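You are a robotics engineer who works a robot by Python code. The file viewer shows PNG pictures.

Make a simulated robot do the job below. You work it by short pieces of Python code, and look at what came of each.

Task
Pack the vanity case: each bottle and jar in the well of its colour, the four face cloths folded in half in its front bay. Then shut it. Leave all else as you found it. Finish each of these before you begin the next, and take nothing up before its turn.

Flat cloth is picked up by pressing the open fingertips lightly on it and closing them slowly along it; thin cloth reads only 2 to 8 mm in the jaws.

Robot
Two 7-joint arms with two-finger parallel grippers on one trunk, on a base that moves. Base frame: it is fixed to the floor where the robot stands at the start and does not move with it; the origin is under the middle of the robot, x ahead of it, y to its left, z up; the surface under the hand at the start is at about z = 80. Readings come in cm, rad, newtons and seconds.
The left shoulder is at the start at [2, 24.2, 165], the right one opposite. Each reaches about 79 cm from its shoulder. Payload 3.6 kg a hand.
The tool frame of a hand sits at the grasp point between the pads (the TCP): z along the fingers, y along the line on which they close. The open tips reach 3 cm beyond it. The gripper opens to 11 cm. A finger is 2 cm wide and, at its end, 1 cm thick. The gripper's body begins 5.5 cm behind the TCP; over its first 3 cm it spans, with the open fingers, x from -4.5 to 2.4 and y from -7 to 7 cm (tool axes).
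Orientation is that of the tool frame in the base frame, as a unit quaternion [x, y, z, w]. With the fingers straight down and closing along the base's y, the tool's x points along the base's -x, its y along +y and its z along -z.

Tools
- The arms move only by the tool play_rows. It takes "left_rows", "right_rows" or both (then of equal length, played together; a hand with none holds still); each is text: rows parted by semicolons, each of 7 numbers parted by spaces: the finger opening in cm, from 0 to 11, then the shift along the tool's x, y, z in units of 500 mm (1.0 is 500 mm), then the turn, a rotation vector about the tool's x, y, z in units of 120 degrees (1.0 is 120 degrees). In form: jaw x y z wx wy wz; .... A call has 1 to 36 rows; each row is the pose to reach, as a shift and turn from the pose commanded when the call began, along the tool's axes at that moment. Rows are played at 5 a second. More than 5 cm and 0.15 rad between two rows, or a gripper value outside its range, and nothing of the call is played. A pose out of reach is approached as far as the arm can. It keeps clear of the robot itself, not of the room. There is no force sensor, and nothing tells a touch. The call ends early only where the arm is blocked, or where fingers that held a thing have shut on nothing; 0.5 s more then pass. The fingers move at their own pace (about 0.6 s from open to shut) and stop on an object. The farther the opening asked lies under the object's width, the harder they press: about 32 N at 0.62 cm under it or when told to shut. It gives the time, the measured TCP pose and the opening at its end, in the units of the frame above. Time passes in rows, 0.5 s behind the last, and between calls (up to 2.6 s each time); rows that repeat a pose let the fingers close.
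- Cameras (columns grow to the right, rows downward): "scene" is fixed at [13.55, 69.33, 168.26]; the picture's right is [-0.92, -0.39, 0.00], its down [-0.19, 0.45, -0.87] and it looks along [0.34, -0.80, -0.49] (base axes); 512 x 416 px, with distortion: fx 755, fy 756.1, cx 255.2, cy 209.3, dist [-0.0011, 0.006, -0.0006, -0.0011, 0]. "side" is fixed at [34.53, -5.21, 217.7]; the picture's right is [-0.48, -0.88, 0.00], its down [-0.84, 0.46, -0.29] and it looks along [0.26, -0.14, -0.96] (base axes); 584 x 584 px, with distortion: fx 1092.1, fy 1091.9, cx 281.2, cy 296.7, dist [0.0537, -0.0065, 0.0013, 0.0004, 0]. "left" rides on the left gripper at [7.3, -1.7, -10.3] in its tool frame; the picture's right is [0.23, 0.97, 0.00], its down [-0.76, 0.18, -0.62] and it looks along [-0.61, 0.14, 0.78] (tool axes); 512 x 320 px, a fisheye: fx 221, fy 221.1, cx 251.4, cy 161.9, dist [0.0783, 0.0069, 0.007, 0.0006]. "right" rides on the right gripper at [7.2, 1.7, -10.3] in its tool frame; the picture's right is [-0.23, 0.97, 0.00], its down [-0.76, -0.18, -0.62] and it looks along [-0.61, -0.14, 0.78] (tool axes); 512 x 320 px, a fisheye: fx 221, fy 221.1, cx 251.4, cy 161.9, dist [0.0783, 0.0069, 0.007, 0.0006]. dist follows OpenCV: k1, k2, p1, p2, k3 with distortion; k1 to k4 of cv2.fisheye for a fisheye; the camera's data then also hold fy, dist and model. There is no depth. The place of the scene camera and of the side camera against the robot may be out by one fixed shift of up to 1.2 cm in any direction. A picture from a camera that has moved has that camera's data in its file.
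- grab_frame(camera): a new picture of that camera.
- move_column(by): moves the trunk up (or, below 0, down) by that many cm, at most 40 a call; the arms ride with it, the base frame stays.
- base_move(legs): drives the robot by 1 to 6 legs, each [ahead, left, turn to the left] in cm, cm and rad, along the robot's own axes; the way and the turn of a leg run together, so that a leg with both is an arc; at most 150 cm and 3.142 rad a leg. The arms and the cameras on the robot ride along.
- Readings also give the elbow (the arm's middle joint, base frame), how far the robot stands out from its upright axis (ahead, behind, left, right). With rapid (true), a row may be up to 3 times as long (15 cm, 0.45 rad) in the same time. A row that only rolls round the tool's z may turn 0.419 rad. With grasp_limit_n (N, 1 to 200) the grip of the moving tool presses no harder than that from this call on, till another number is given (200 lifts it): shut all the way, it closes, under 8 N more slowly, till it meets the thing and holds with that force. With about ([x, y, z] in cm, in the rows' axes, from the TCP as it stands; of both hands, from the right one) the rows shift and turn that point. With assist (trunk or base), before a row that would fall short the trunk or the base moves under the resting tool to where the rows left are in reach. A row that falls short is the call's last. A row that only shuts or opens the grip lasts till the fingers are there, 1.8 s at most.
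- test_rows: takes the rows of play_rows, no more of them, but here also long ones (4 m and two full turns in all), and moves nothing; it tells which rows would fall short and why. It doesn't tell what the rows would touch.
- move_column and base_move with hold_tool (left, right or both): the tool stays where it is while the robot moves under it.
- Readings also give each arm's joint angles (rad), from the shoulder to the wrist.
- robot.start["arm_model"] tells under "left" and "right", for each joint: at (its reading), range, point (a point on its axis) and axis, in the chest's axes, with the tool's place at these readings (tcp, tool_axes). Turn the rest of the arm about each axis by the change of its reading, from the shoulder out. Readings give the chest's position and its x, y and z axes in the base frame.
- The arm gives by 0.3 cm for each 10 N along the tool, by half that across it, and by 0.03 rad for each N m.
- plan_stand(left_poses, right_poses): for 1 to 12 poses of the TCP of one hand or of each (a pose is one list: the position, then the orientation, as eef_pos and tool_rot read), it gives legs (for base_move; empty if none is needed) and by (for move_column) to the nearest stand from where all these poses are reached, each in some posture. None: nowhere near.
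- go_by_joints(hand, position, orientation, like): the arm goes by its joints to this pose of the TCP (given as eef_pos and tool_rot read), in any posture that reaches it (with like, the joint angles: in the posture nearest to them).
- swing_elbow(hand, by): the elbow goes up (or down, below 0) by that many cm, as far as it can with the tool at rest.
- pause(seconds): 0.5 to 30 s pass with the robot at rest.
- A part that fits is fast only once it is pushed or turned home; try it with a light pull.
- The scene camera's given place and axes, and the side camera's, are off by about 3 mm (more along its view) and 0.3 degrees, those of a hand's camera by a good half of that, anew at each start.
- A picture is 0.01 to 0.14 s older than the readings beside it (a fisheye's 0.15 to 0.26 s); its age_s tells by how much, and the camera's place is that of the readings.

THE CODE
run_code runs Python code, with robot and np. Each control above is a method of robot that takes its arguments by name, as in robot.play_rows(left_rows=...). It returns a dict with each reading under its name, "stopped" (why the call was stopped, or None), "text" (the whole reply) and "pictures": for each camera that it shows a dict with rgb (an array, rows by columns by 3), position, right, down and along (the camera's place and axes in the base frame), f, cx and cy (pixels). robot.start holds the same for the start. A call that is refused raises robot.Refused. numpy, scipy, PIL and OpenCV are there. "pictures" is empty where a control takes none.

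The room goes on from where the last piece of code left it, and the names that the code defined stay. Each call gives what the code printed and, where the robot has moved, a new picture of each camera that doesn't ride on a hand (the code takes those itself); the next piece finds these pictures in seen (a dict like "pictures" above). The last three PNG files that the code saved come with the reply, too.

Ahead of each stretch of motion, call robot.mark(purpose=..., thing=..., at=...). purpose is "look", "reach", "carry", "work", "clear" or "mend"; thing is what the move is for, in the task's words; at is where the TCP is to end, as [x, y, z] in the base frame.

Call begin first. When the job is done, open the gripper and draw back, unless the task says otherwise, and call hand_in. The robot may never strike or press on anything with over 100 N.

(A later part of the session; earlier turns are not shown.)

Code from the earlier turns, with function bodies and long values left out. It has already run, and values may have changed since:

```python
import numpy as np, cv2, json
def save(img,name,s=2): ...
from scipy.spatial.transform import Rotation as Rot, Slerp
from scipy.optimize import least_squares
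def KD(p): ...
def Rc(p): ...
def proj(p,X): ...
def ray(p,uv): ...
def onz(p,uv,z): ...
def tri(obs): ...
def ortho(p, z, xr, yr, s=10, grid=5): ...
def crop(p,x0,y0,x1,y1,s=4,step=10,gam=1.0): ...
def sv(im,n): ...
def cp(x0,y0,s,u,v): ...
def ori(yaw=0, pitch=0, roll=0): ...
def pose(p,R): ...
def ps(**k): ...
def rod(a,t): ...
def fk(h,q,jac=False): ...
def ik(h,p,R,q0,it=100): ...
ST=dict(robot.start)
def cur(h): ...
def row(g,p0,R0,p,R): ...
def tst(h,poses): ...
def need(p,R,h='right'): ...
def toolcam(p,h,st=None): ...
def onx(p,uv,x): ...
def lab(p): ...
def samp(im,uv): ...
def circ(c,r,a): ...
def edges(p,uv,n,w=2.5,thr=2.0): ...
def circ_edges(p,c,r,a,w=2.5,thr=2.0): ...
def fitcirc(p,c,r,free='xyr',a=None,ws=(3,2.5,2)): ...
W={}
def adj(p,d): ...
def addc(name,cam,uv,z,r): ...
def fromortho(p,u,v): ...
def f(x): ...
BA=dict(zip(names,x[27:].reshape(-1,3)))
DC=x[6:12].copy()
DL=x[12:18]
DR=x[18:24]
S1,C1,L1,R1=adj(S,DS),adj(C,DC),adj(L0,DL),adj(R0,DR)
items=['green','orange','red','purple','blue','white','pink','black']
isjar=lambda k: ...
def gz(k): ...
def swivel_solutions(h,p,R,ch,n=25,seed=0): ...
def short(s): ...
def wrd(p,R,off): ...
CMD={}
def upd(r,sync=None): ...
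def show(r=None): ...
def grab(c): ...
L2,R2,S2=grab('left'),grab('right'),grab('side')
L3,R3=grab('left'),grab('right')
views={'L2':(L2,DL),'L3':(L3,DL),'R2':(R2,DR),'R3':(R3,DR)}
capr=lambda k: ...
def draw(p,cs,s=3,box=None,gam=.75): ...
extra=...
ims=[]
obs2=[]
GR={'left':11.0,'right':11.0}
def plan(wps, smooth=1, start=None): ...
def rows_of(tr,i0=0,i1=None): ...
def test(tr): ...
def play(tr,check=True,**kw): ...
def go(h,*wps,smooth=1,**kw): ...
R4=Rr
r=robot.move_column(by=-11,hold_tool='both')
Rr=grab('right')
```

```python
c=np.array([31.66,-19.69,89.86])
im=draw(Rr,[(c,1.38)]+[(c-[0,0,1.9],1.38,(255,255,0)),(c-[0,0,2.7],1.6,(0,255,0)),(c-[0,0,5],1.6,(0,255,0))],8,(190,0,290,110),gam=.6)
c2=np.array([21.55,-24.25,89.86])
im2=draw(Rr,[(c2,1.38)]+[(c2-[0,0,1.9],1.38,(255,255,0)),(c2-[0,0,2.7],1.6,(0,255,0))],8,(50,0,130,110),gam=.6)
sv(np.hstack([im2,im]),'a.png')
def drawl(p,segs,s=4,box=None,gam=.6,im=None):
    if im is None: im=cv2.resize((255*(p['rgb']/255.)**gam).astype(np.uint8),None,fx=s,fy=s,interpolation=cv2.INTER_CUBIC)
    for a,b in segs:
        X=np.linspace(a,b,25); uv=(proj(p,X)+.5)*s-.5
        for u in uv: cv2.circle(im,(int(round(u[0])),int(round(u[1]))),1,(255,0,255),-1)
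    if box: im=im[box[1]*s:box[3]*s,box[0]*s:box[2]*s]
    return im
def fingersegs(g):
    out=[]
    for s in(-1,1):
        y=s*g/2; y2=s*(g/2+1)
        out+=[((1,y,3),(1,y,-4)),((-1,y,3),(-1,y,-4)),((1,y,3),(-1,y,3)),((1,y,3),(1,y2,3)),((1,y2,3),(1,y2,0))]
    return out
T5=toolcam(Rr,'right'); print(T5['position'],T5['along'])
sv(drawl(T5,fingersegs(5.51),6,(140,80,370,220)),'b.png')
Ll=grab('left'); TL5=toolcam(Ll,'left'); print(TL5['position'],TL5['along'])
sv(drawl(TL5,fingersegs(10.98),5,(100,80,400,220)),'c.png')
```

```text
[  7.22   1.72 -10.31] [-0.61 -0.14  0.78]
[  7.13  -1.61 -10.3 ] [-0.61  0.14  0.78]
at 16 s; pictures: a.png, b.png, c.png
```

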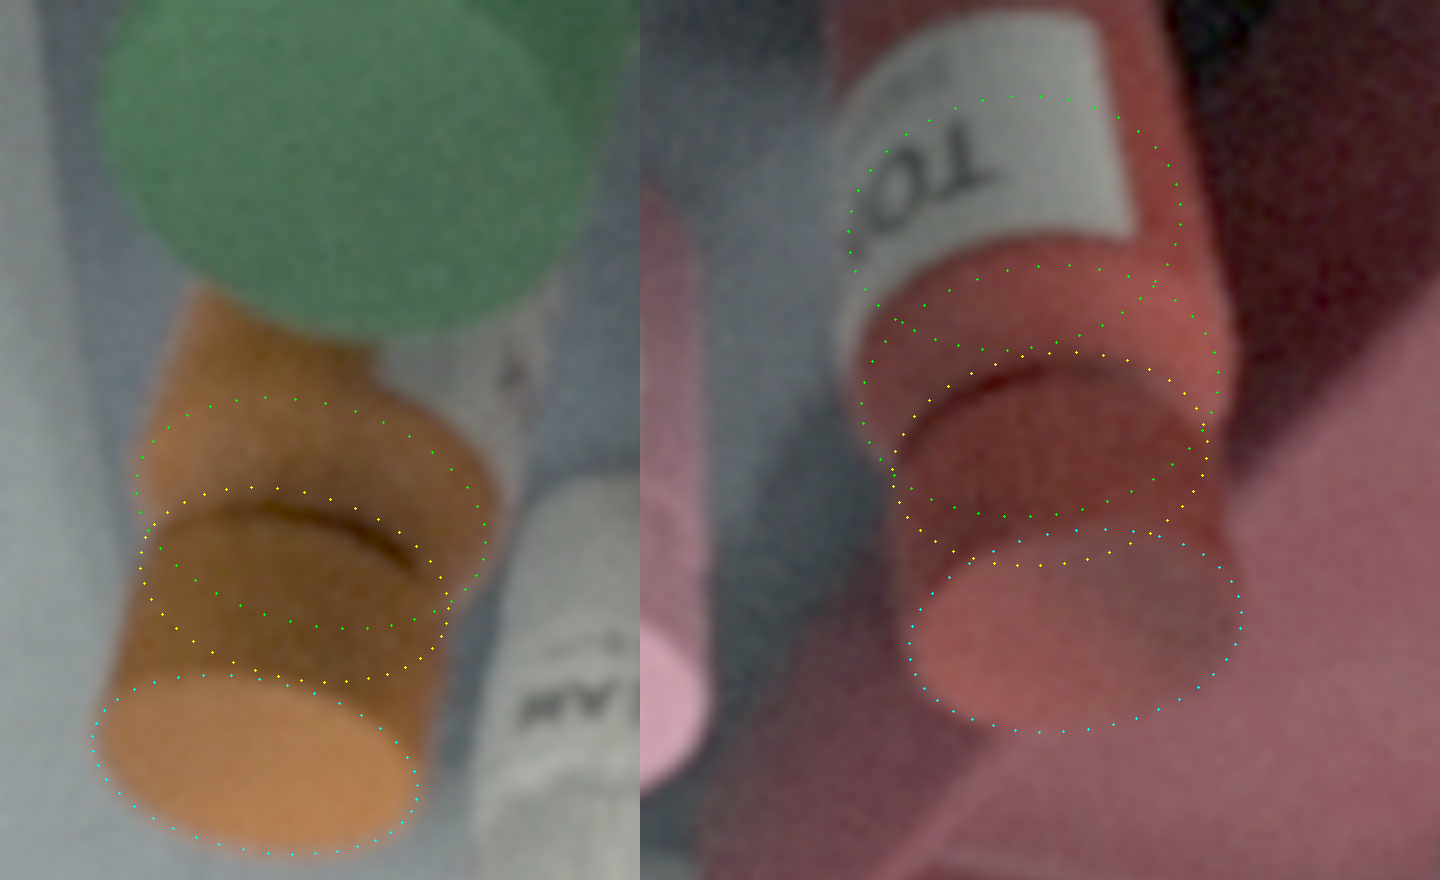

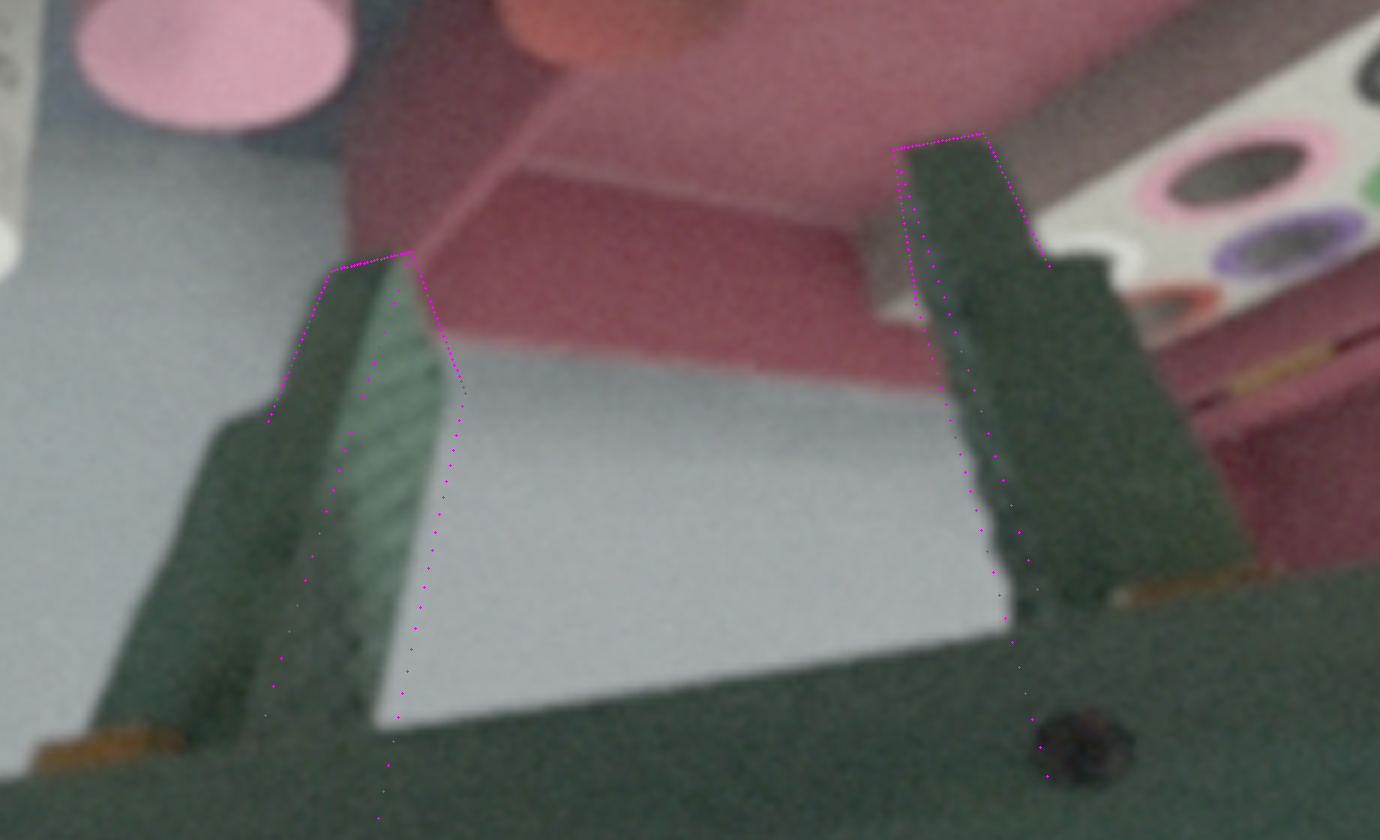

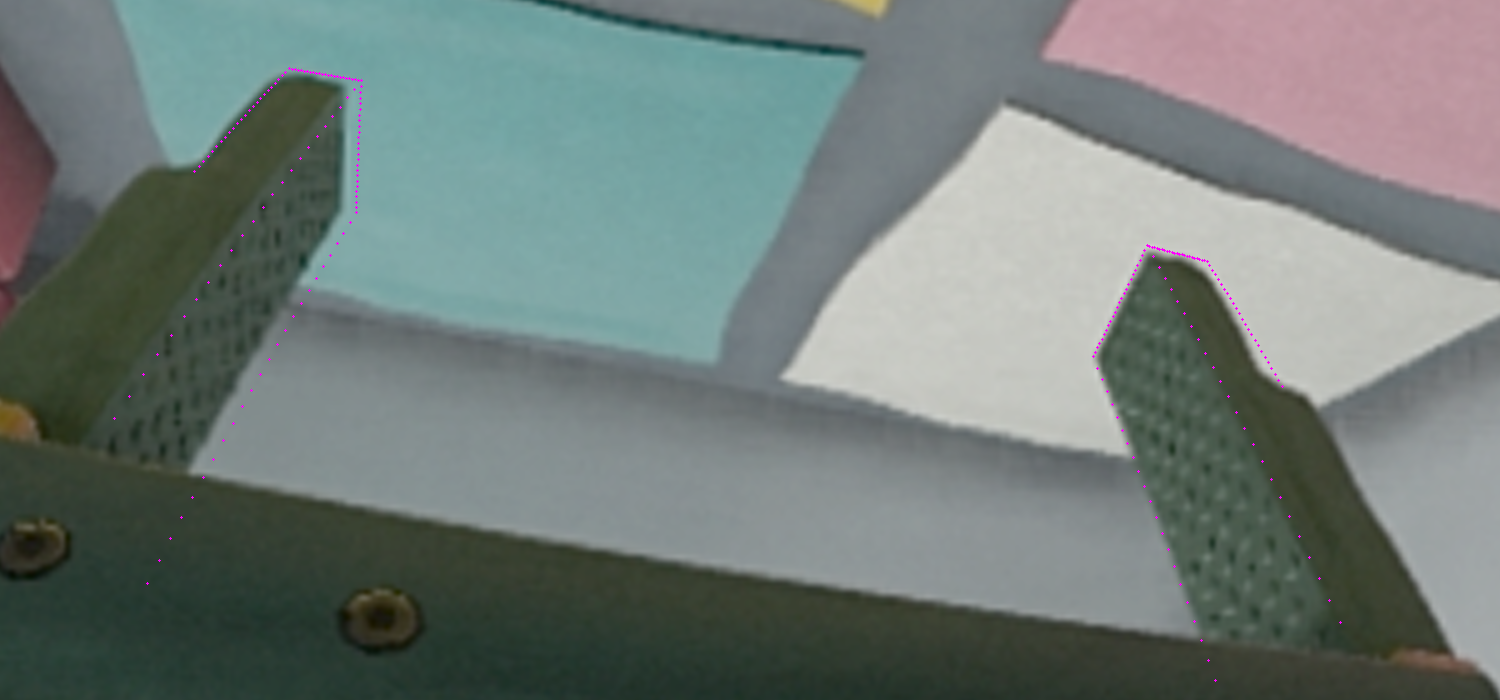

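```python
def sil(p,c,ax,r,hs,side):
    # silhouette points of a cylinder: c point on axis, ax unit axis, hs offsets along the axis
    X=c+np.outer(hs,ax); v=p['position']-c; v=v-ax*(v@ax); d=np.linalg.norm(v); v/=d; u=np.cross(ax,v)
    return X+r*(r/d*v+side*np.sqrt(1-(r/d)**2)*u)
def fitcyl(p,c,r,hs,free='xyr',ax=(0,0,1),ws=(4,3,2.5),sides=(-1,1),ret=False):
    v=np.r_[np.array(c,float),r]; ax=np.array(ax,float); idx=['xyzr'.index(k) for k in free]; v0=v.copy()
    for w in ws:
        E=[]
        for s in sides:
            uv=proj(p,sil(p,v[:3],ax,v[3],hs,s)); t=proj(p,sil(p,v[:3],ax,v[3],hs+.01,s))-uv; t/=np.linalg.norm(t,axis=1)[:,None]; n=np.stack([t[:,1],-t[:,0]],1)
            e,ok=edges(p,uv,n,w,1.0); E.append((s,hs[ok],e[ok],n[ok]))
        def f(x):
            u=v.copy(); u[idx]=x
            return np.concatenate([((proj(p,sil(p,u[:3],ax,u[3],h,s))-e)*n).sum(1) for s,h,e,n in E if len(h)]+[(x-v0[idx])*np.array([0.3,0.3,0.3,0.01])[idx]])
        s=least_squares(f,v[idx],loss='cauchy',f_scale=.3); v[idx]=s.x
    return v,np.median(np.abs(s.fun))
for nm,p,k in [('L0',L1,'red'),('L3',adj(L3,DL),'blue'),('L2',adj(L2,DL),'blue'),('C',C1,'red'),('C',C1,'orange'),('R5',Rr,'red'),('R0',R1,'blue')]:
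    print(nm,k,fitcyl(p,BA[k],1.62,np.linspace(-8.5,-3.2,30)),fitcyl(p,BA[k],1.4,np.linspace(-1.5,-.2,10)))
for nm,p,k in [('L0',L1,'pink'),('L0',L1,'white'),('C',C1,'pink'),('R5',Rr,'pink'),('R5',Rr,'white'),('R5',Rr,'yellow')]:
    print(nm,k,fitcyl(p,BA[k],1.92,np.linspace(-6.5,-2.2,30)),fitcyl(p,BA[k],1.92,np.linspace(-1.5,-.2,10)))
sv(crop(L3,40,25,140,90,12,gam=.6),'a.png')
```

```text
L0 red (array([ 31.44, -19.66,  89.85,   1.69]), np.float64(0.10093027678638325)) (array([ 31.45, -19.65,  89.85,   1.37]), np.float64(0.1536304824749851))
L3 blue (array([30.62, -3.27, 89.82,  1.7 ]), np.float64(0.11219920537474734)) (array([30.61, -3.27, 89.82,  1.4 ]), np.float64(0.07574595037670685))
L2 blue (array([30.5 , -3.32, 89.82,  1.55]), np.float64(0.35173219548219237)) (array([30.61, -3.27, 89.82,  1.33]), np.float64(0.12109789743373792))
C red (array([ 31.38, -19.68,  89.85,   1.68]), np.float64(0.17072647747765451)) (array([ 31.4 , -19.67,  89.85,   1.37]), np.float64(0.10789799188967986))
C orange (array([ 21.45, -24.27,  89.85,   1.69]), np.float64(0.1333058464115597)) (array([ 21.42, -24.27,  89.85,   1.37]), np.float64(0.03460655888845911))
R5 red (array([ 31.36, -19.71,  89.85,   1.36]), np.float64(0.15083278195842628)) (array([ 31.57, -19.56,  89.85,   1.41]), np.float64(0.18231352897034764))
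R0 blue (array([30.6 , -3.3 , 89.82,  1.63]), np.float64(0.21989326728263886)) (array([30.6 , -3.3 , 89.82,  1.42]), np.float64(0.05902994426166438))
code23:5: RuntimeWarning: invalid value encountered in sqrt
  return X+r*(r/d*v+side*np.sqrt(1-(r/d)**2)*u)
L0 pink (array([ 28.41, -25.88,  87.08,   2.02]), np.float64(0.07758792196836287)) (array([ 28.44, -25.87,  87.08,   1.9 ]), np.float64(0.13654655636934615))
L0 white (array([ 24.54, -32.89,  87.06,   2.02]), np.float64(0.061109228768564304)) (array([ 24.54, -32.89,  87.06,   1.93]), np.float64(0.04289291106092253))
C pink (array([ 28.38, -25.88,  87.08,   1.99]), np.float64(0.15316186161918283)) (array([ 28.43, -25.87,  87.08,   1.9 ]), np.float64(0.3550771263269238))
R5 pink (array([ 28.65, -25.82,  87.08,   2.  ]), np.float64(0.09967369505741919)) (array([ 28.65, -25.82,  87.08,   1.97]), np.float64(0.19417181386817256))
R5 white (array([ 24.71, -32.89,  87.06,   2.05]), np.float64(0.10366160630698679)) (array([ 24.77, -32.89,  87.06,   1.89]), np.float64(0.11397218258556577))
R5 yellow (array([70.25, -5.39, 87.08,  1.97]), np.float64(0.5140376868917982)) (array([70.26, -5.42, 87.08,  1.87]), np.float64(0.07605733057412943))
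at 16 s; pictures: a.png
```

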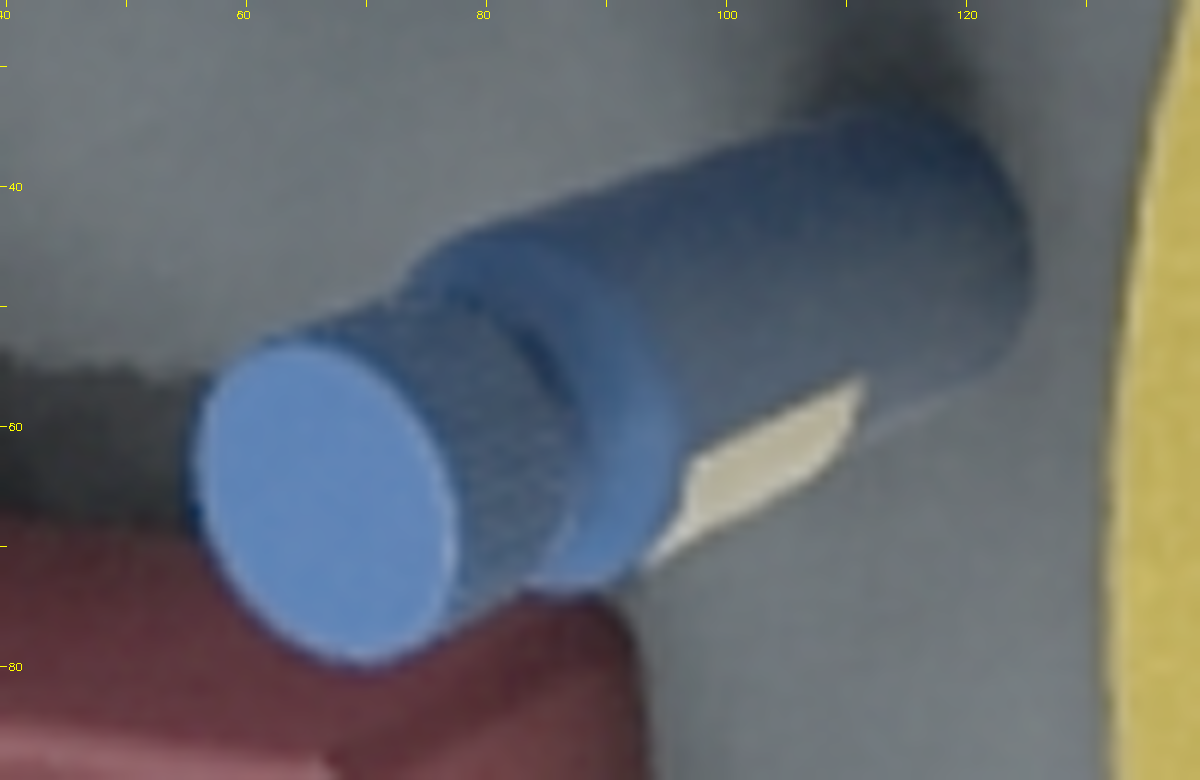

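```python
def sync(h,a=1.0):
    p,R=cur(h); p0,R0_=CMD[h]
    CMD[h]=(p0+a*(p-p0),Rot.from_rotvec(a*(R*R0_.inv()).as_rotvec())*R0_)
PIT=30
def fw(yaw): return np.array([np.cos(np.radians(yaw)),np.sin(np.radians(yaw)),0])
def tcp_for(top,yaw,k):
    return np.array(top,float)-0.3*fw(yaw)+[0,0,0.65 if not isjar(k) else -0.2]
sync('right',.7); sync('left')
top=np.array([31.63,-19.66,89.86]); yaw=-25
pg=tcp_for(top,yaw,'red')
robot.mark(purpose='reach',thing='red bottle',at=pg.tolist())
go('right',(pg+[0,0,2],ori(yaw,PIT),4.6),(pg,None,4.6,dict(v=1.5)))
Ra=grab('right'); STa=dict(ST)
v=fitcirc(Ra,top,1.38,'xy'); print(v, fitcyl(Ra,top,1.7,np.linspace(-8.5,-3.2,30),'xy'), fitcyl(Ra,top,1.4,np.linspace(-1.5,-.2,10),'xy'))
sv(draw(Ra,[(top,1.38),(top-[0,0,2.9],1.7),(top-[0,0,9.85],1.7)],5,(130,0,380,200),gam=.6),'a.png')
```

```text
right rows 6 at [ 31.39 -19.49  90.41] err [ 0.03  0.04 -0.1 ] rot [ 0.32 -0.11  0.1 ] gap 4.71 elbow [-6.0, -19.29, 105.69] t 17.2
(array([ 31.61, -19.62,  89.86,   1.38]), np.float64(0.34595543488843106), 72) (array([ 31.23, -19.41,  89.86,   1.7 ]), np.float64(0.21836103786675026)) (array([ 31.64, -19.67,  89.86,   1.4 ]), np.float64(0.16963745594513227))
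at 17 s; pictures: scene, side, a.png
```

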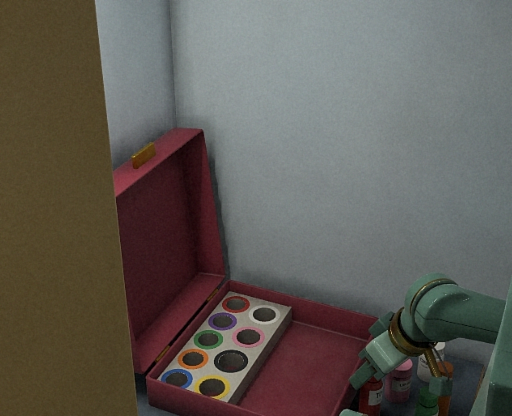

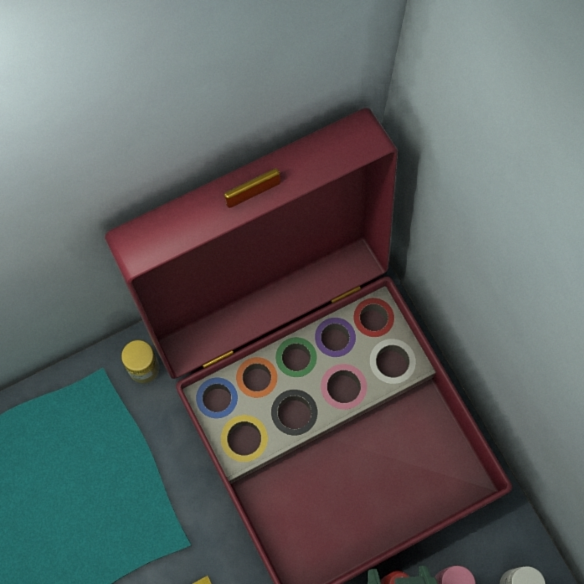

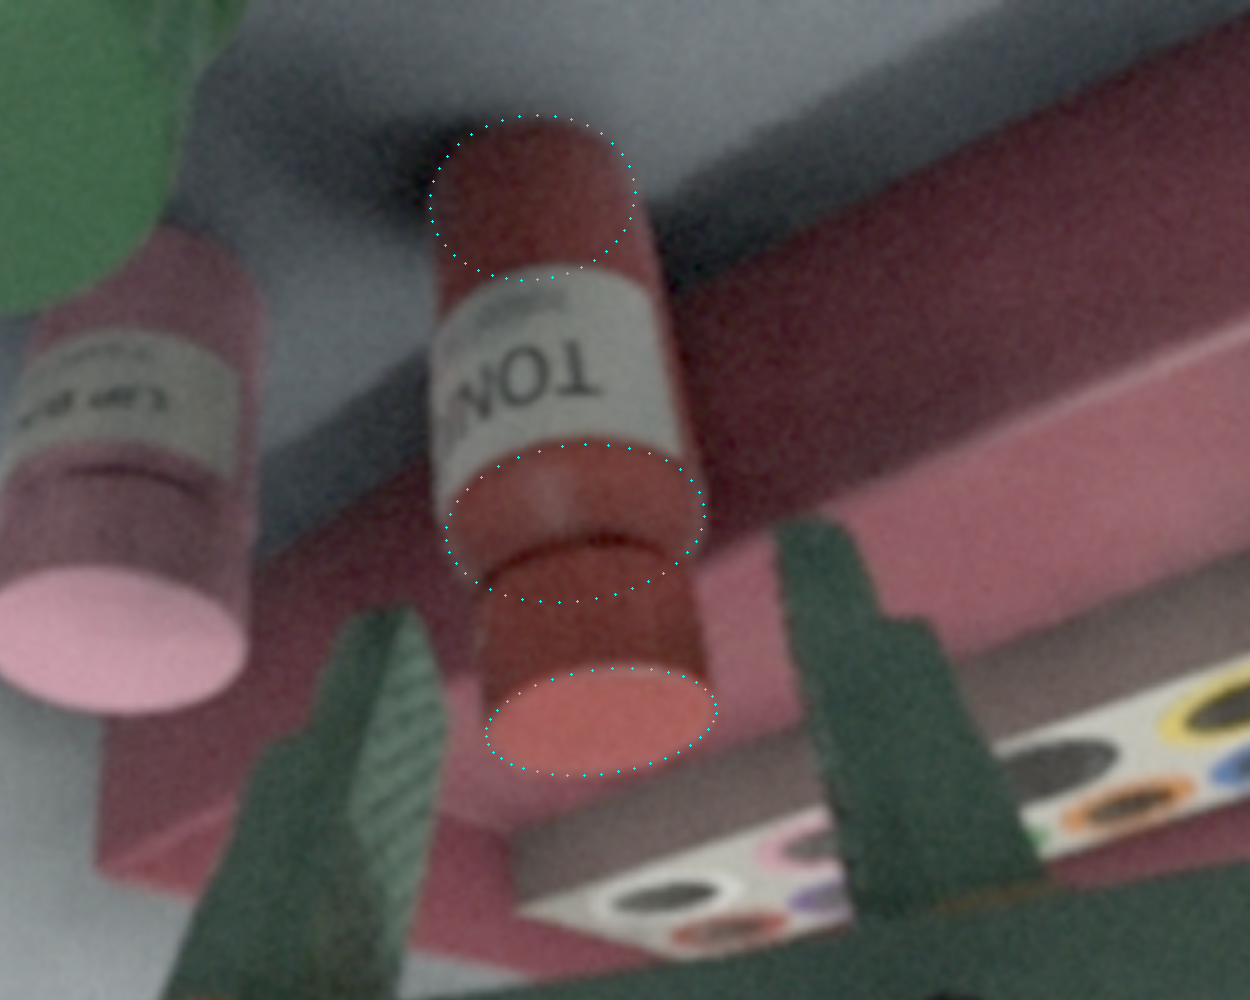

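```python
def seg(h,start,*wps,smooth=1):
    L=[]
    for w in wps:
        d={h:tuple(w[:3])}
        if len(w)>3: d.update(w[3])
        L.append(d)
    return plan(L,smooth,start={h:start})[h]
def here(h): return (np.array(CMD[h][0],float),CMD[h][1],GR[h])
def grip(start,g,n=1): return [(start[0],start[1],g)]*n
wy=-25; wt=np.r_[BA['wred'][:2]+[.2,0],89.86]
ph=tcp_for(wt,wy,'red')+[0,0,4.7]
robot.mark(purpose='carry',thing='red bottle',at=(ph-[0,0,4]).tolist())
t=grip(here('right'),2.0)
p0=t[-1][0]
t+=seg('right',t[-1],(p0+[0.3,0,7.6],None,None,dict(v=2.6)),(np.r_[ph[:2]-[3,-2],98.3],ori(wy,PIT),None),(ph,None,None,dict(v=2)))
play({'right':t})
Rb=grab('right'); STb=dict(ST); Cb=grab('scene'); Sb=grab('side')
def held_top(k,st=None):
    st=st or ST
    return np.array(st['right_eef_pos'])+Rot.from_quat(st['right_tool_rot']).apply(HT)
HT=Rot.from_quat(STa['right_tool_rot']).inv().apply(top-np.array(STa['right_eef_pos'])); print(HT)
tp=held_top('red')
sv(draw(Rb,[(tp,1.38),(tp-[0,0,2.9],1.7),(tp-[0,0,9.85],1.7)]+[(BA['w'+k],W[k][3],(255,255,0)) for k in W],4,(130,0,480,200),gam=.6),'a.png')
sv(crop(Cb,190,200,310,340,8,gam=.7),'b.png')
```

```text
right rows 15 at [ 61.09 -34.15  95.19] err [-0.03 -0.04 -0.02] rot [ 0.27 -0.1  -0.15] gap 2.66 elbow [24.31, -23.3, 111.71] t 20.9
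[ 0.02 -0.06  0.62]
at 21 s; pictures: scene, side, a.png, b.png
```

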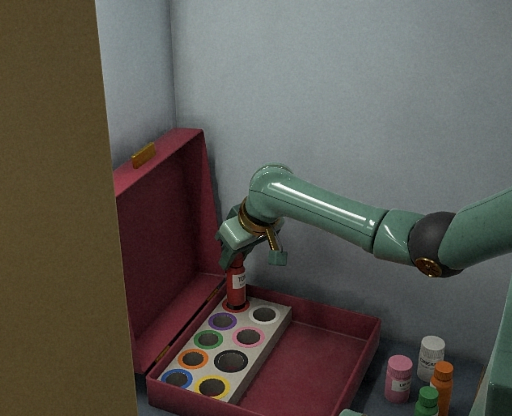

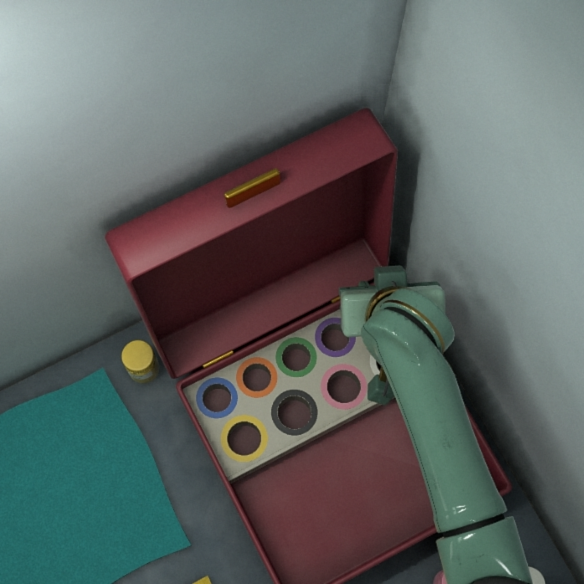

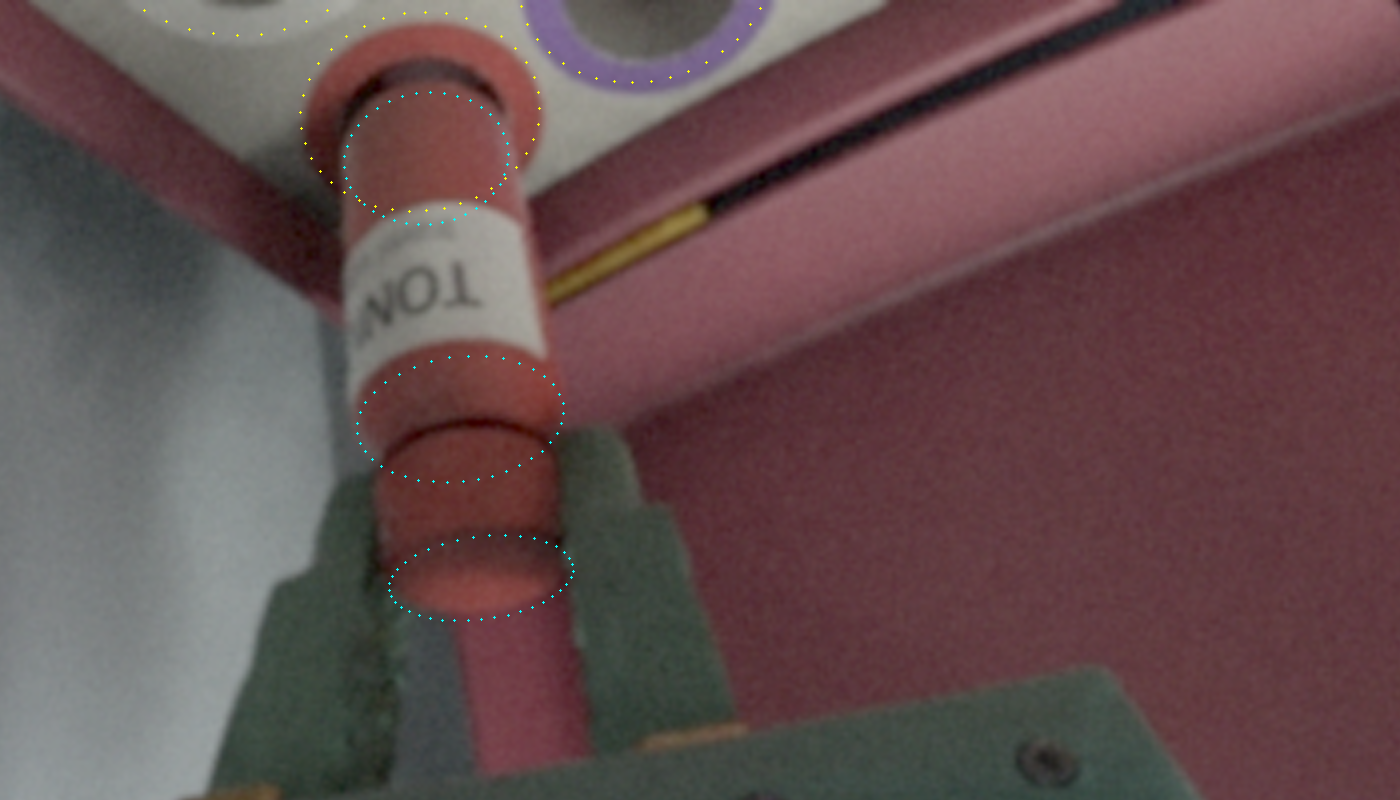

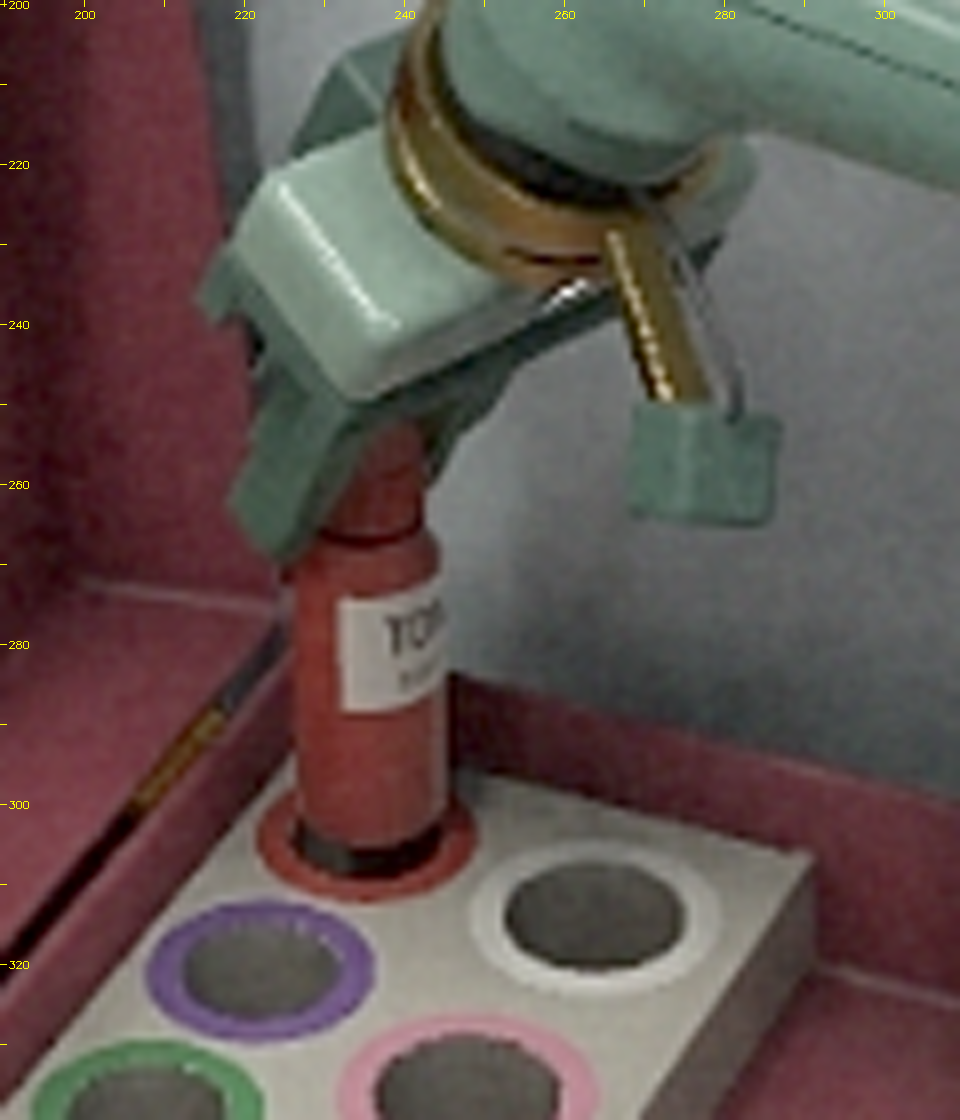

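```python
WL={k:np.r_[W[k][:2]-W['green'][:2],0]*1.005 for k in W}   # well layout relative to the green well
WR={k:((2.9,2.1) if isjar(k) else (2.585,1.8)) for k in W}
def curve_edges(p,fn,ts,w,thr=1.5):
    uv=proj(p,fn(ts)); t=proj(p,fn(ts+1e-3))-uv; t/=np.linalg.norm(t,axis=1)[:,None]+1e-12; n=np.stack([t[:,1],-t[:,0]],1)
    e,ok=edges(p,uv,n,w,thr); return e,n,ok
def cyl_mask(p,base,top,r,s=1,pad=1.5):
    a=np.linspace(0,2*np.pi,30); m=np.zeros(p['rgb'].shape[:2],np.uint8)
    zs=np.linspace(0,1,6)
    for i in range(5):
        uv=np.vstack([proj(p,circ(base+(top-base)*z,r,a)) for z in zs[i:i+2]]); cv2.fillConvexPoly(m,cv2.convexHull(np.round(np.clip(uv,-2000,2000)).astype(np.int32)),1)
    return cv2.dilate(m,np.ones((2*int(pad)+1,)*2,np.uint8))
def fitblock(p,g0,mask,keys=None,free=(0,1,2),ws=(3.5,2.5,2),prior=.5):
    g=np.array(g0,float); a=np.linspace(0,2*np.pi,90,endpoint=False); free=list(free); H,Wd=mask.shape
    for w in ws:
        E=[]
        for k in (keys or W):
            for j in (0,1):
                if (k=='black' and j==1) or (k=='white' and j==0): continue
                e,n,ok=curve_edges(p,lambda t:circ(g+WL[k],WR[k][j],t),a,w)
                u=np.clip(np.round(e).astype(int),0,[Wd-1,H-1]); ok&=mask[u[:,1],u[:,0]]==0
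                if ok.sum()>5: E.append((k,j,a[ok],e[ok],n[ok]))
        def f(x):
            gg=g.copy(); gg[free]=x[:len(free)]; b=x[len(free):]
            return np.concatenate([((proj(p,circ(gg+WL[k],WR[k][j],aa))-e)*n).sum(1)+b[j] for k,j,aa,e,n in E]+[(gg-g0)*prior,b*3])
        s=least_squares(f,np.r_[g[free],0,0],loss='cauchy',f_scale=.3); g[free]=s.x[:len(free)]
    return g,np.median(np.abs(s.fun)),s.x[len(free):],np.vstack([e for _,_,_,e,_ in E])
def frame(ax):
    u=np.cross([0,1.,0],ax); u/=np.linalg.norm(u); return u,np.cross(ax,u)
def arc(p,c,ax,r,t):
    v=p['position']-c; v=v-ax*(v@ax); v/=np.linalg.norm(v); u=np.cross(ax,v)
    return c+r*(np.outer(np.cos(t),v)+np.outer(np.sin(t),u))
def bottle_feats(p,k,hand):
    # name, fn(base,ax,t), ts
    r=2.0 if isjar(k) else 1.7; H=7.1 if isjar(k) else 9.85; hb=4.8 if isjar(k) else 6.6
    F=[]
    for s in(-1,1): F.append(('sil',lambda b,ax,t,s=s:sil(p,b,ax,r,t,s),np.linspace(.5,hb,40)))
    F.append(('bot',lambda b,ax,t:arc(p,b,ax,r,t),np.linspace(-1.1,1.1,40)))
    return F
def fitheld(ps,gs,k,d0,tilt0=(0,0),ws=(4,3,2.2),tp=.02,dp=1.):
    x=np.r_[d0,tilt0].astype(float); x0=x.copy()
    def ba(x,g): 
        ax=np.array([x[3],x[4],1.]); return g+WL[k]+x[:3],ax/np.linalg.norm(ax)
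    for w in ws:
        E=[]
        for i,(p,g) in enumerate(zip(ps,gs)):
            b,ax=ba(x,g)
            for nm,fn,ts in bottle_feats(p,k,i==0):
                e,n,ok=curve_edges(p,lambda t:fn(b,ax,t),ts,w if p['model']=='fisheye' else w*.6,1.2); E.append((i,nm,fn,ts[ok],e[ok],n[ok]))
        def f(x,parts=False):
            R=[((proj(ps[i],fn(*ba(x,gs[i]),ts))-e)*n).sum(1) if len(ts) else np.zeros(0) for i,nm,fn,ts,e,n in E]
            return R if parts else np.concatenate(R+[(x[:3]-x0[:3])*.3/dp,(x[3:]-x0[3:])*.3/tp])
        s=least_squares(f,x,loss='cauchy',f_scale=.35); x=s.x
    rep=[(E[j][0],E[j][1],len(r),round(float(np.median(r)),2) if len(r) else None) for j,r in enumerate(f(x,True))]
    return x,rep,E
def showfit(p,g,k,x,E,i,eb,s,box):
    ax=np.array([x[3],x[4],1.]); ax/=np.linalg.norm(ax); b=g+WL[k]+x[:3]
    im=draw(p,[(g+WL[kk],WR[kk][j],(255,255,0)) for kk in W for j in(0,1)],s,gam=.6)
    for ii,nm,fn,ts,e,n in E:
        if ii!=i or not len(ts): continue
        for u in (proj(p,fn(b,ax,ts))+.5)*s-.5: cv2.circle(im,(int(round(u[0])),int(round(u[1]))),1,(0,255,255),-1)
        for u in (e+.5)*s-.5: cv2.circle(im,(int(round(u[0])),int(round(u[1]))),1,(0,0,255),-1)
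    return im[box[1]*s:box[3]*s,box[0]*s:box[2]*s]
gC,e,b,_=fitblock(C1,BA['wgreen'],np.zeros(C1['rgb'].shape[:2],np.uint8),free=(0,1)); print('scene block',gC,e,b)
Cq=adj(Cb,DC)
m=cyl_mask(Rb,tp-[0,0,10.2],tp,1.8,pad=2)
gR,e,b,eb=fitblock(Rb,BA['wgreen']+[.3,-.1,0],m,keys=['red','purple','white','green']); print('hand block',gR,e,b)
x,rep,E=fitheld([Rb,Cq],[gR,gC],'red',(0,0,.9)); print(x,np.degrees(x[3:]),rep)
x1,rep1,E1=fitheld([Rb],[gR],'red',x[:3]); print('hand only',x1,np.degrees(x1[3:]),rep1)
print('predicted',tp-[0,0,9.85]-(gR+WL['red']))
sv(np.hstack([showfit(Rb,gR,'red',x,E,0,eb,8,(195,0,300,110)),showfit(Cq,gC,'red',x,E,1,None,16,(215,260,255,315))]),'a.png')
```

```text
scene block [ 61.42 -23.03  83.48] 0.10602599645256024 [-0.05  0.16]
hand block [ 61.54 -23.06  83.71] 0.1375848313479141 [0.08 0.  ]
[-0.16  0.11  1.    0.02 -0.05] [ 1.12 -2.7 ] [(0, 'sil', 29, 0.11), (0, 'sil', 38, -0.0), (0, 'bot', 38, -0.05), (1, 'sil', 33, -0.07), (1, 'sil', 35, 0.28), (1, 'bot', 39, -0.04)]
hand only [-0.18  0.12  1.02  0.03 -0.06] [ 1.76 -3.2 ] [(0, 'sil', 29, -0.0), (0, 'sil', 38, 0.06), (0, 'bot', 39, -0.06)]
predicted [ 0.02 -0.04  1.08]
at 21 s; pictures: a.png
```

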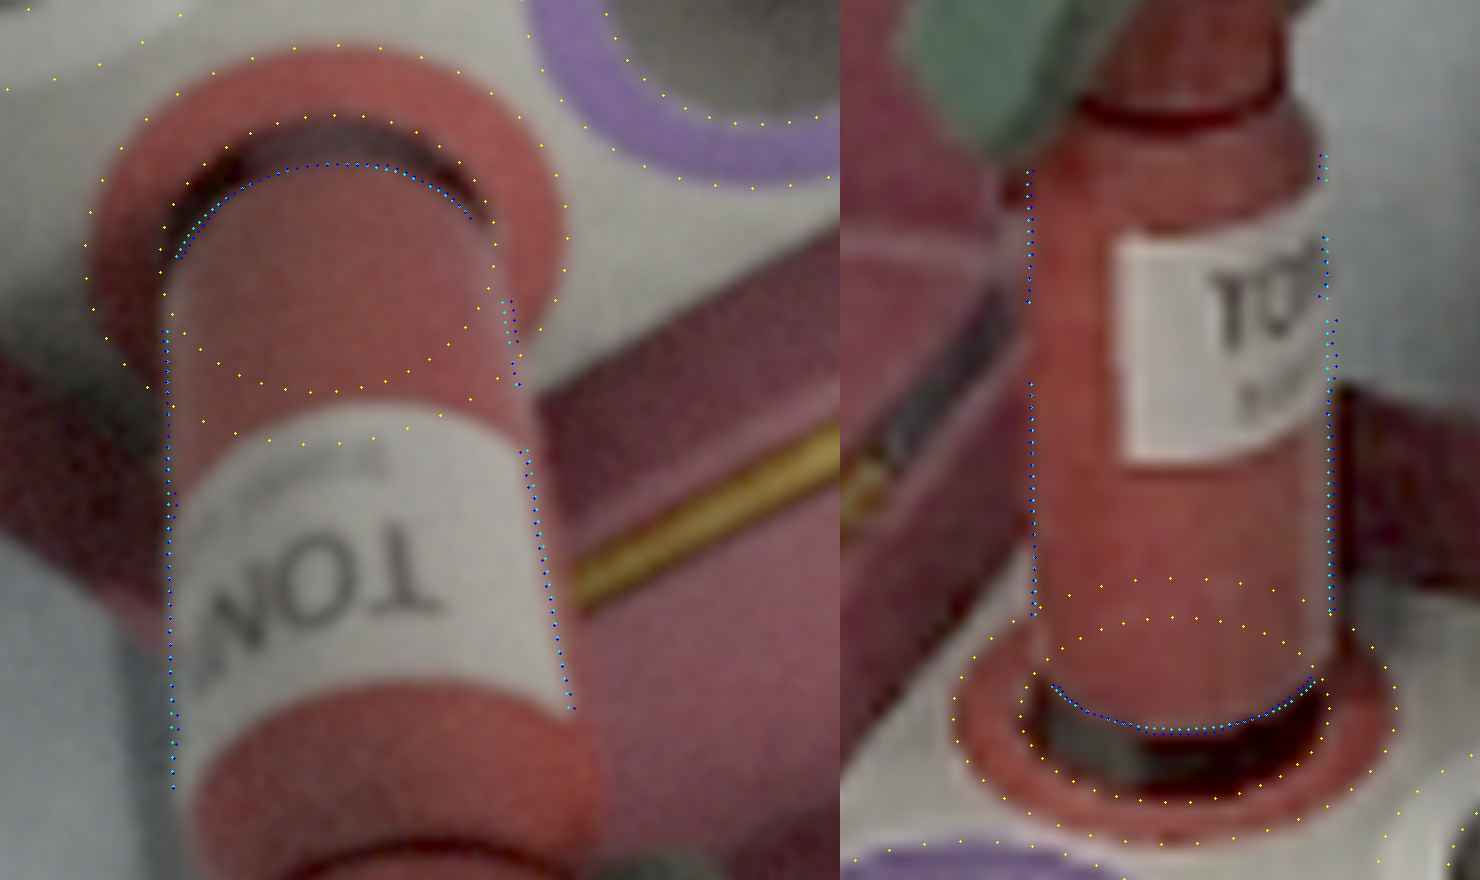

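```python
sv(np.hstack([crop(Ra,205,10,290,165,7,gam=.6),crop(Rb,205,10,290,165,7,gam=.6)]),'a.png')
Rb2=grab('right')
print(np.abs(Rb2['rgb'].astype(int)-Rb['rgb']).mean(), ST['time_s'])
# calibrate heights of arcs on the upright bottle
def fitarc(p,b,ax,r,h,ts,ws=(3,2)):
    for w in ws:
        e,n,ok=curve_edges(p,lambda t:arc(p,b+h*ax,ax,r,t),ts,w,2.5)
        s=least_squares(lambda x:((proj(p,arc(p,b+x[0]*ax,ax,r,ts[ok]))-e[ok])*n[ok]).sum(1),[h],loss='cauchy',f_scale=.3); h=s.x[0]
    return round(h,3),ok.sum(),np.round(s.fun[::5],1)
b0=np.array([31.61,-19.62,80.01]); az=np.array([0,0,1.])
for nm,r,h in [('bot',1.7,0),('lab0',1.72,3.4),('lab1',1.72,6.9),('top',1.38,9.85)]:
    print(nm,fitarc(Ra,b0,az,r,h,np.linspace(-1,1,40)))
```

```text
3.0173583984375 20.9
bot (np.float64(0.164), np.int64(23), array([-0.2, -0.3, -0.2,  0.1,  0.6]))
lab0 (np.float64(3.772), np.int64(40), array([-0.5,  0. , -0.1, -0.2,  0.1, -0. ,  0.2,  0.2]))
lab1 (np.float64(6.865), np.int64(39), array([-0.9, -0.3, -0.3, -0. ,  0.1, -0. ,  0.3,  0. ]))
top (np.float64(9.84), np.int64(40), array([-0.4,  0.2,  0.2,  0. , -0.2,  0. ,  0.1, -0.2]))
at 21 s; pictures: a.png
```

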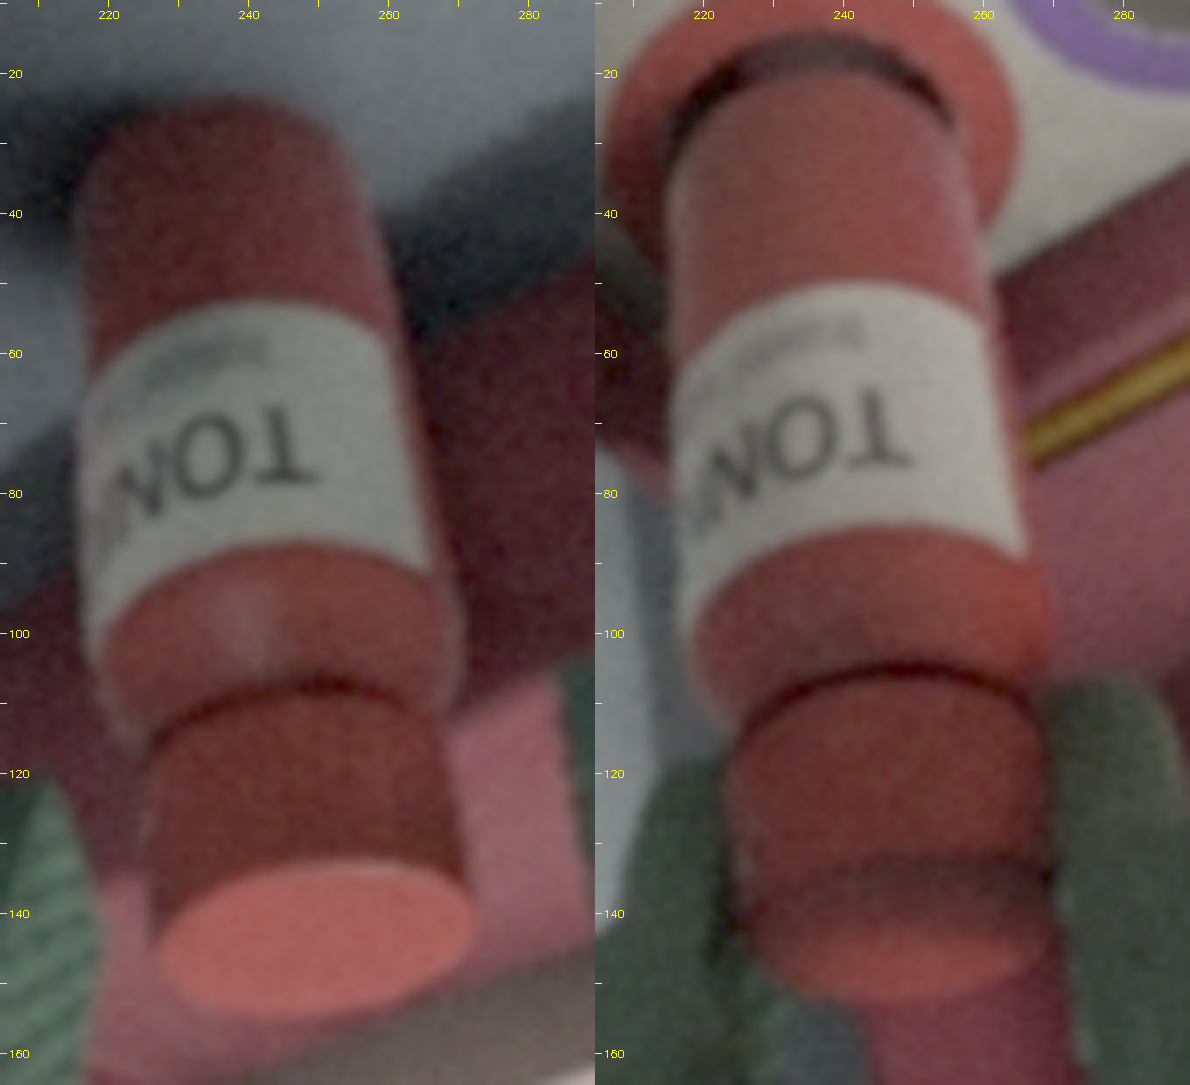

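```python
def grabn(c,n=4):
    ps=[grab(c) for _ in range(n)]; p=dict(ps[-1]); p['rgb']=np.mean([q['rgb'] for q in ps],0).round().astype(np.uint8); return p
ARCS={False:[('lab0',1.72,3.61),('lab1',1.72,6.70),('top',1.38,9.68)],True:[]}
def bottle_feats(p,k,hand):
    r=2.0 if isjar(k) else 1.7; hb=4.8 if isjar(k) else 6.6
    F=[]
    for s in(-1,1): F.append(('sil',lambda b,ax,t,s=s:sil(p,b,ax,r,t,s),np.linspace(.5,hb,40)))
    F.append(('bot',lambda b,ax,t:arc(p,b,ax,r,t),np.linspace(-1.1,1.1,40)))
    if hand:
        for nm,rr,h in ARCS[isjar(k)]:
            if nm=='top':
                F.append((nm,lambda b,ax,t,rr=rr,h=h:arc(p,b+h*ax,ax,rr,t),np.linspace(np.pi-1,np.pi+1,30)))
            elif k in LABOK: F.append((nm,lambda b,ax,t,rr=rr,h=h:arc(p,b+h*ax,ax,rr,t),np.linspace(-.9,.9,20)))
    return F
LABOK={'red'}
Rb=grabn('right'); Cq=adj(grabn('scene'),DC)
gR,e,b,eb=fitblock(Rb,gR,m,keys=['red','purple','white','green']); print('hand block',gR,e,b)
x,rep,E=fitheld([Rb,Cq],[gR,gC],'red',x[:3],np.radians([.8,-1.7])); print(x,np.degrees(x[3:]),rep)
def align(g,k,x,h='right',gain=1.0):
    # commanded TCP pose that puts the foot on the well's axis at the block's top, upright
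    foot=g+WL[k]+x[:3]; ax=np.array([x[3],x[4],1.]); ax/=np.linalg.norm(ax)
    dR=Rot.from_rotvec(gain*np.cross(ax,[0,0,1.])); pm=cur(h)[0]
    pn=g+WL[k]+dR.apply(pm-foot)
    return CMD[h][0]+(pn-pm),dR*CMD[h][1]
pa,Rn=align(gR,'red',x); print(pa-CMD['right'][0])
go('right',(pa+[0,0,.4],Rn,None,dict(n=1.5)),(pa-[0,0,.7],None,None,dict(v=.5)))
Rc_=grabn('right',2); Cc=adj(grabn('scene',2),DC)
gR2,e,b,eb=fitblock(Rc_,gR,cyl_mask(Rc_,gR+WL['red'],held_top('red'),1.8,pad=2),keys=['red','purple','white','green']); print('hand block',gR2,e,b)
sv(np.hstack([crop(Rc_,195,0,300,165,6,gam=.6),crop(Cc,205,245,265,327,12,gam=.7)[:990] if False else cv2.resize(crop(Cc,205,245,265,327,12,gam=.7),(720,990))]),'a.png')
```

```text
hand block [ 61.53 -23.05  83.73] 0.117699376261827 [ 0.09 -0.02]
[-0.22  0.16  1.18  0.01 -0.01] [ 0.41 -0.7 ] [(0, 'sil', 18, -0.54), (0, 'sil', 39, 0.59), (0, 'bot', 39, 0.02), (0, 'lab0', 20, -0.21), (0, 'lab1', 20, 0.12), (0, 'top', 30, 0.05), (1, 'sil', 35, -0.15), (1, 'sil', 34, 0.17), (1, 'bot', 34, 0.21)]
[ 0.15 -0.04 -1.18]
right rows 5 at [ 61.23 -34.19  93.29] err [-0.03 -0.05 -0.04] rot [ 0.27 -0.02 -0.08] gap 2.66 elbow [24.49, -23.01, 111.7] t 22.4
hand block [ 61.51 -23.06  83.76] 0.1632939368371451 [ 0.07 -0.03]
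at 22 s; pictures: scene, side, a.png
```

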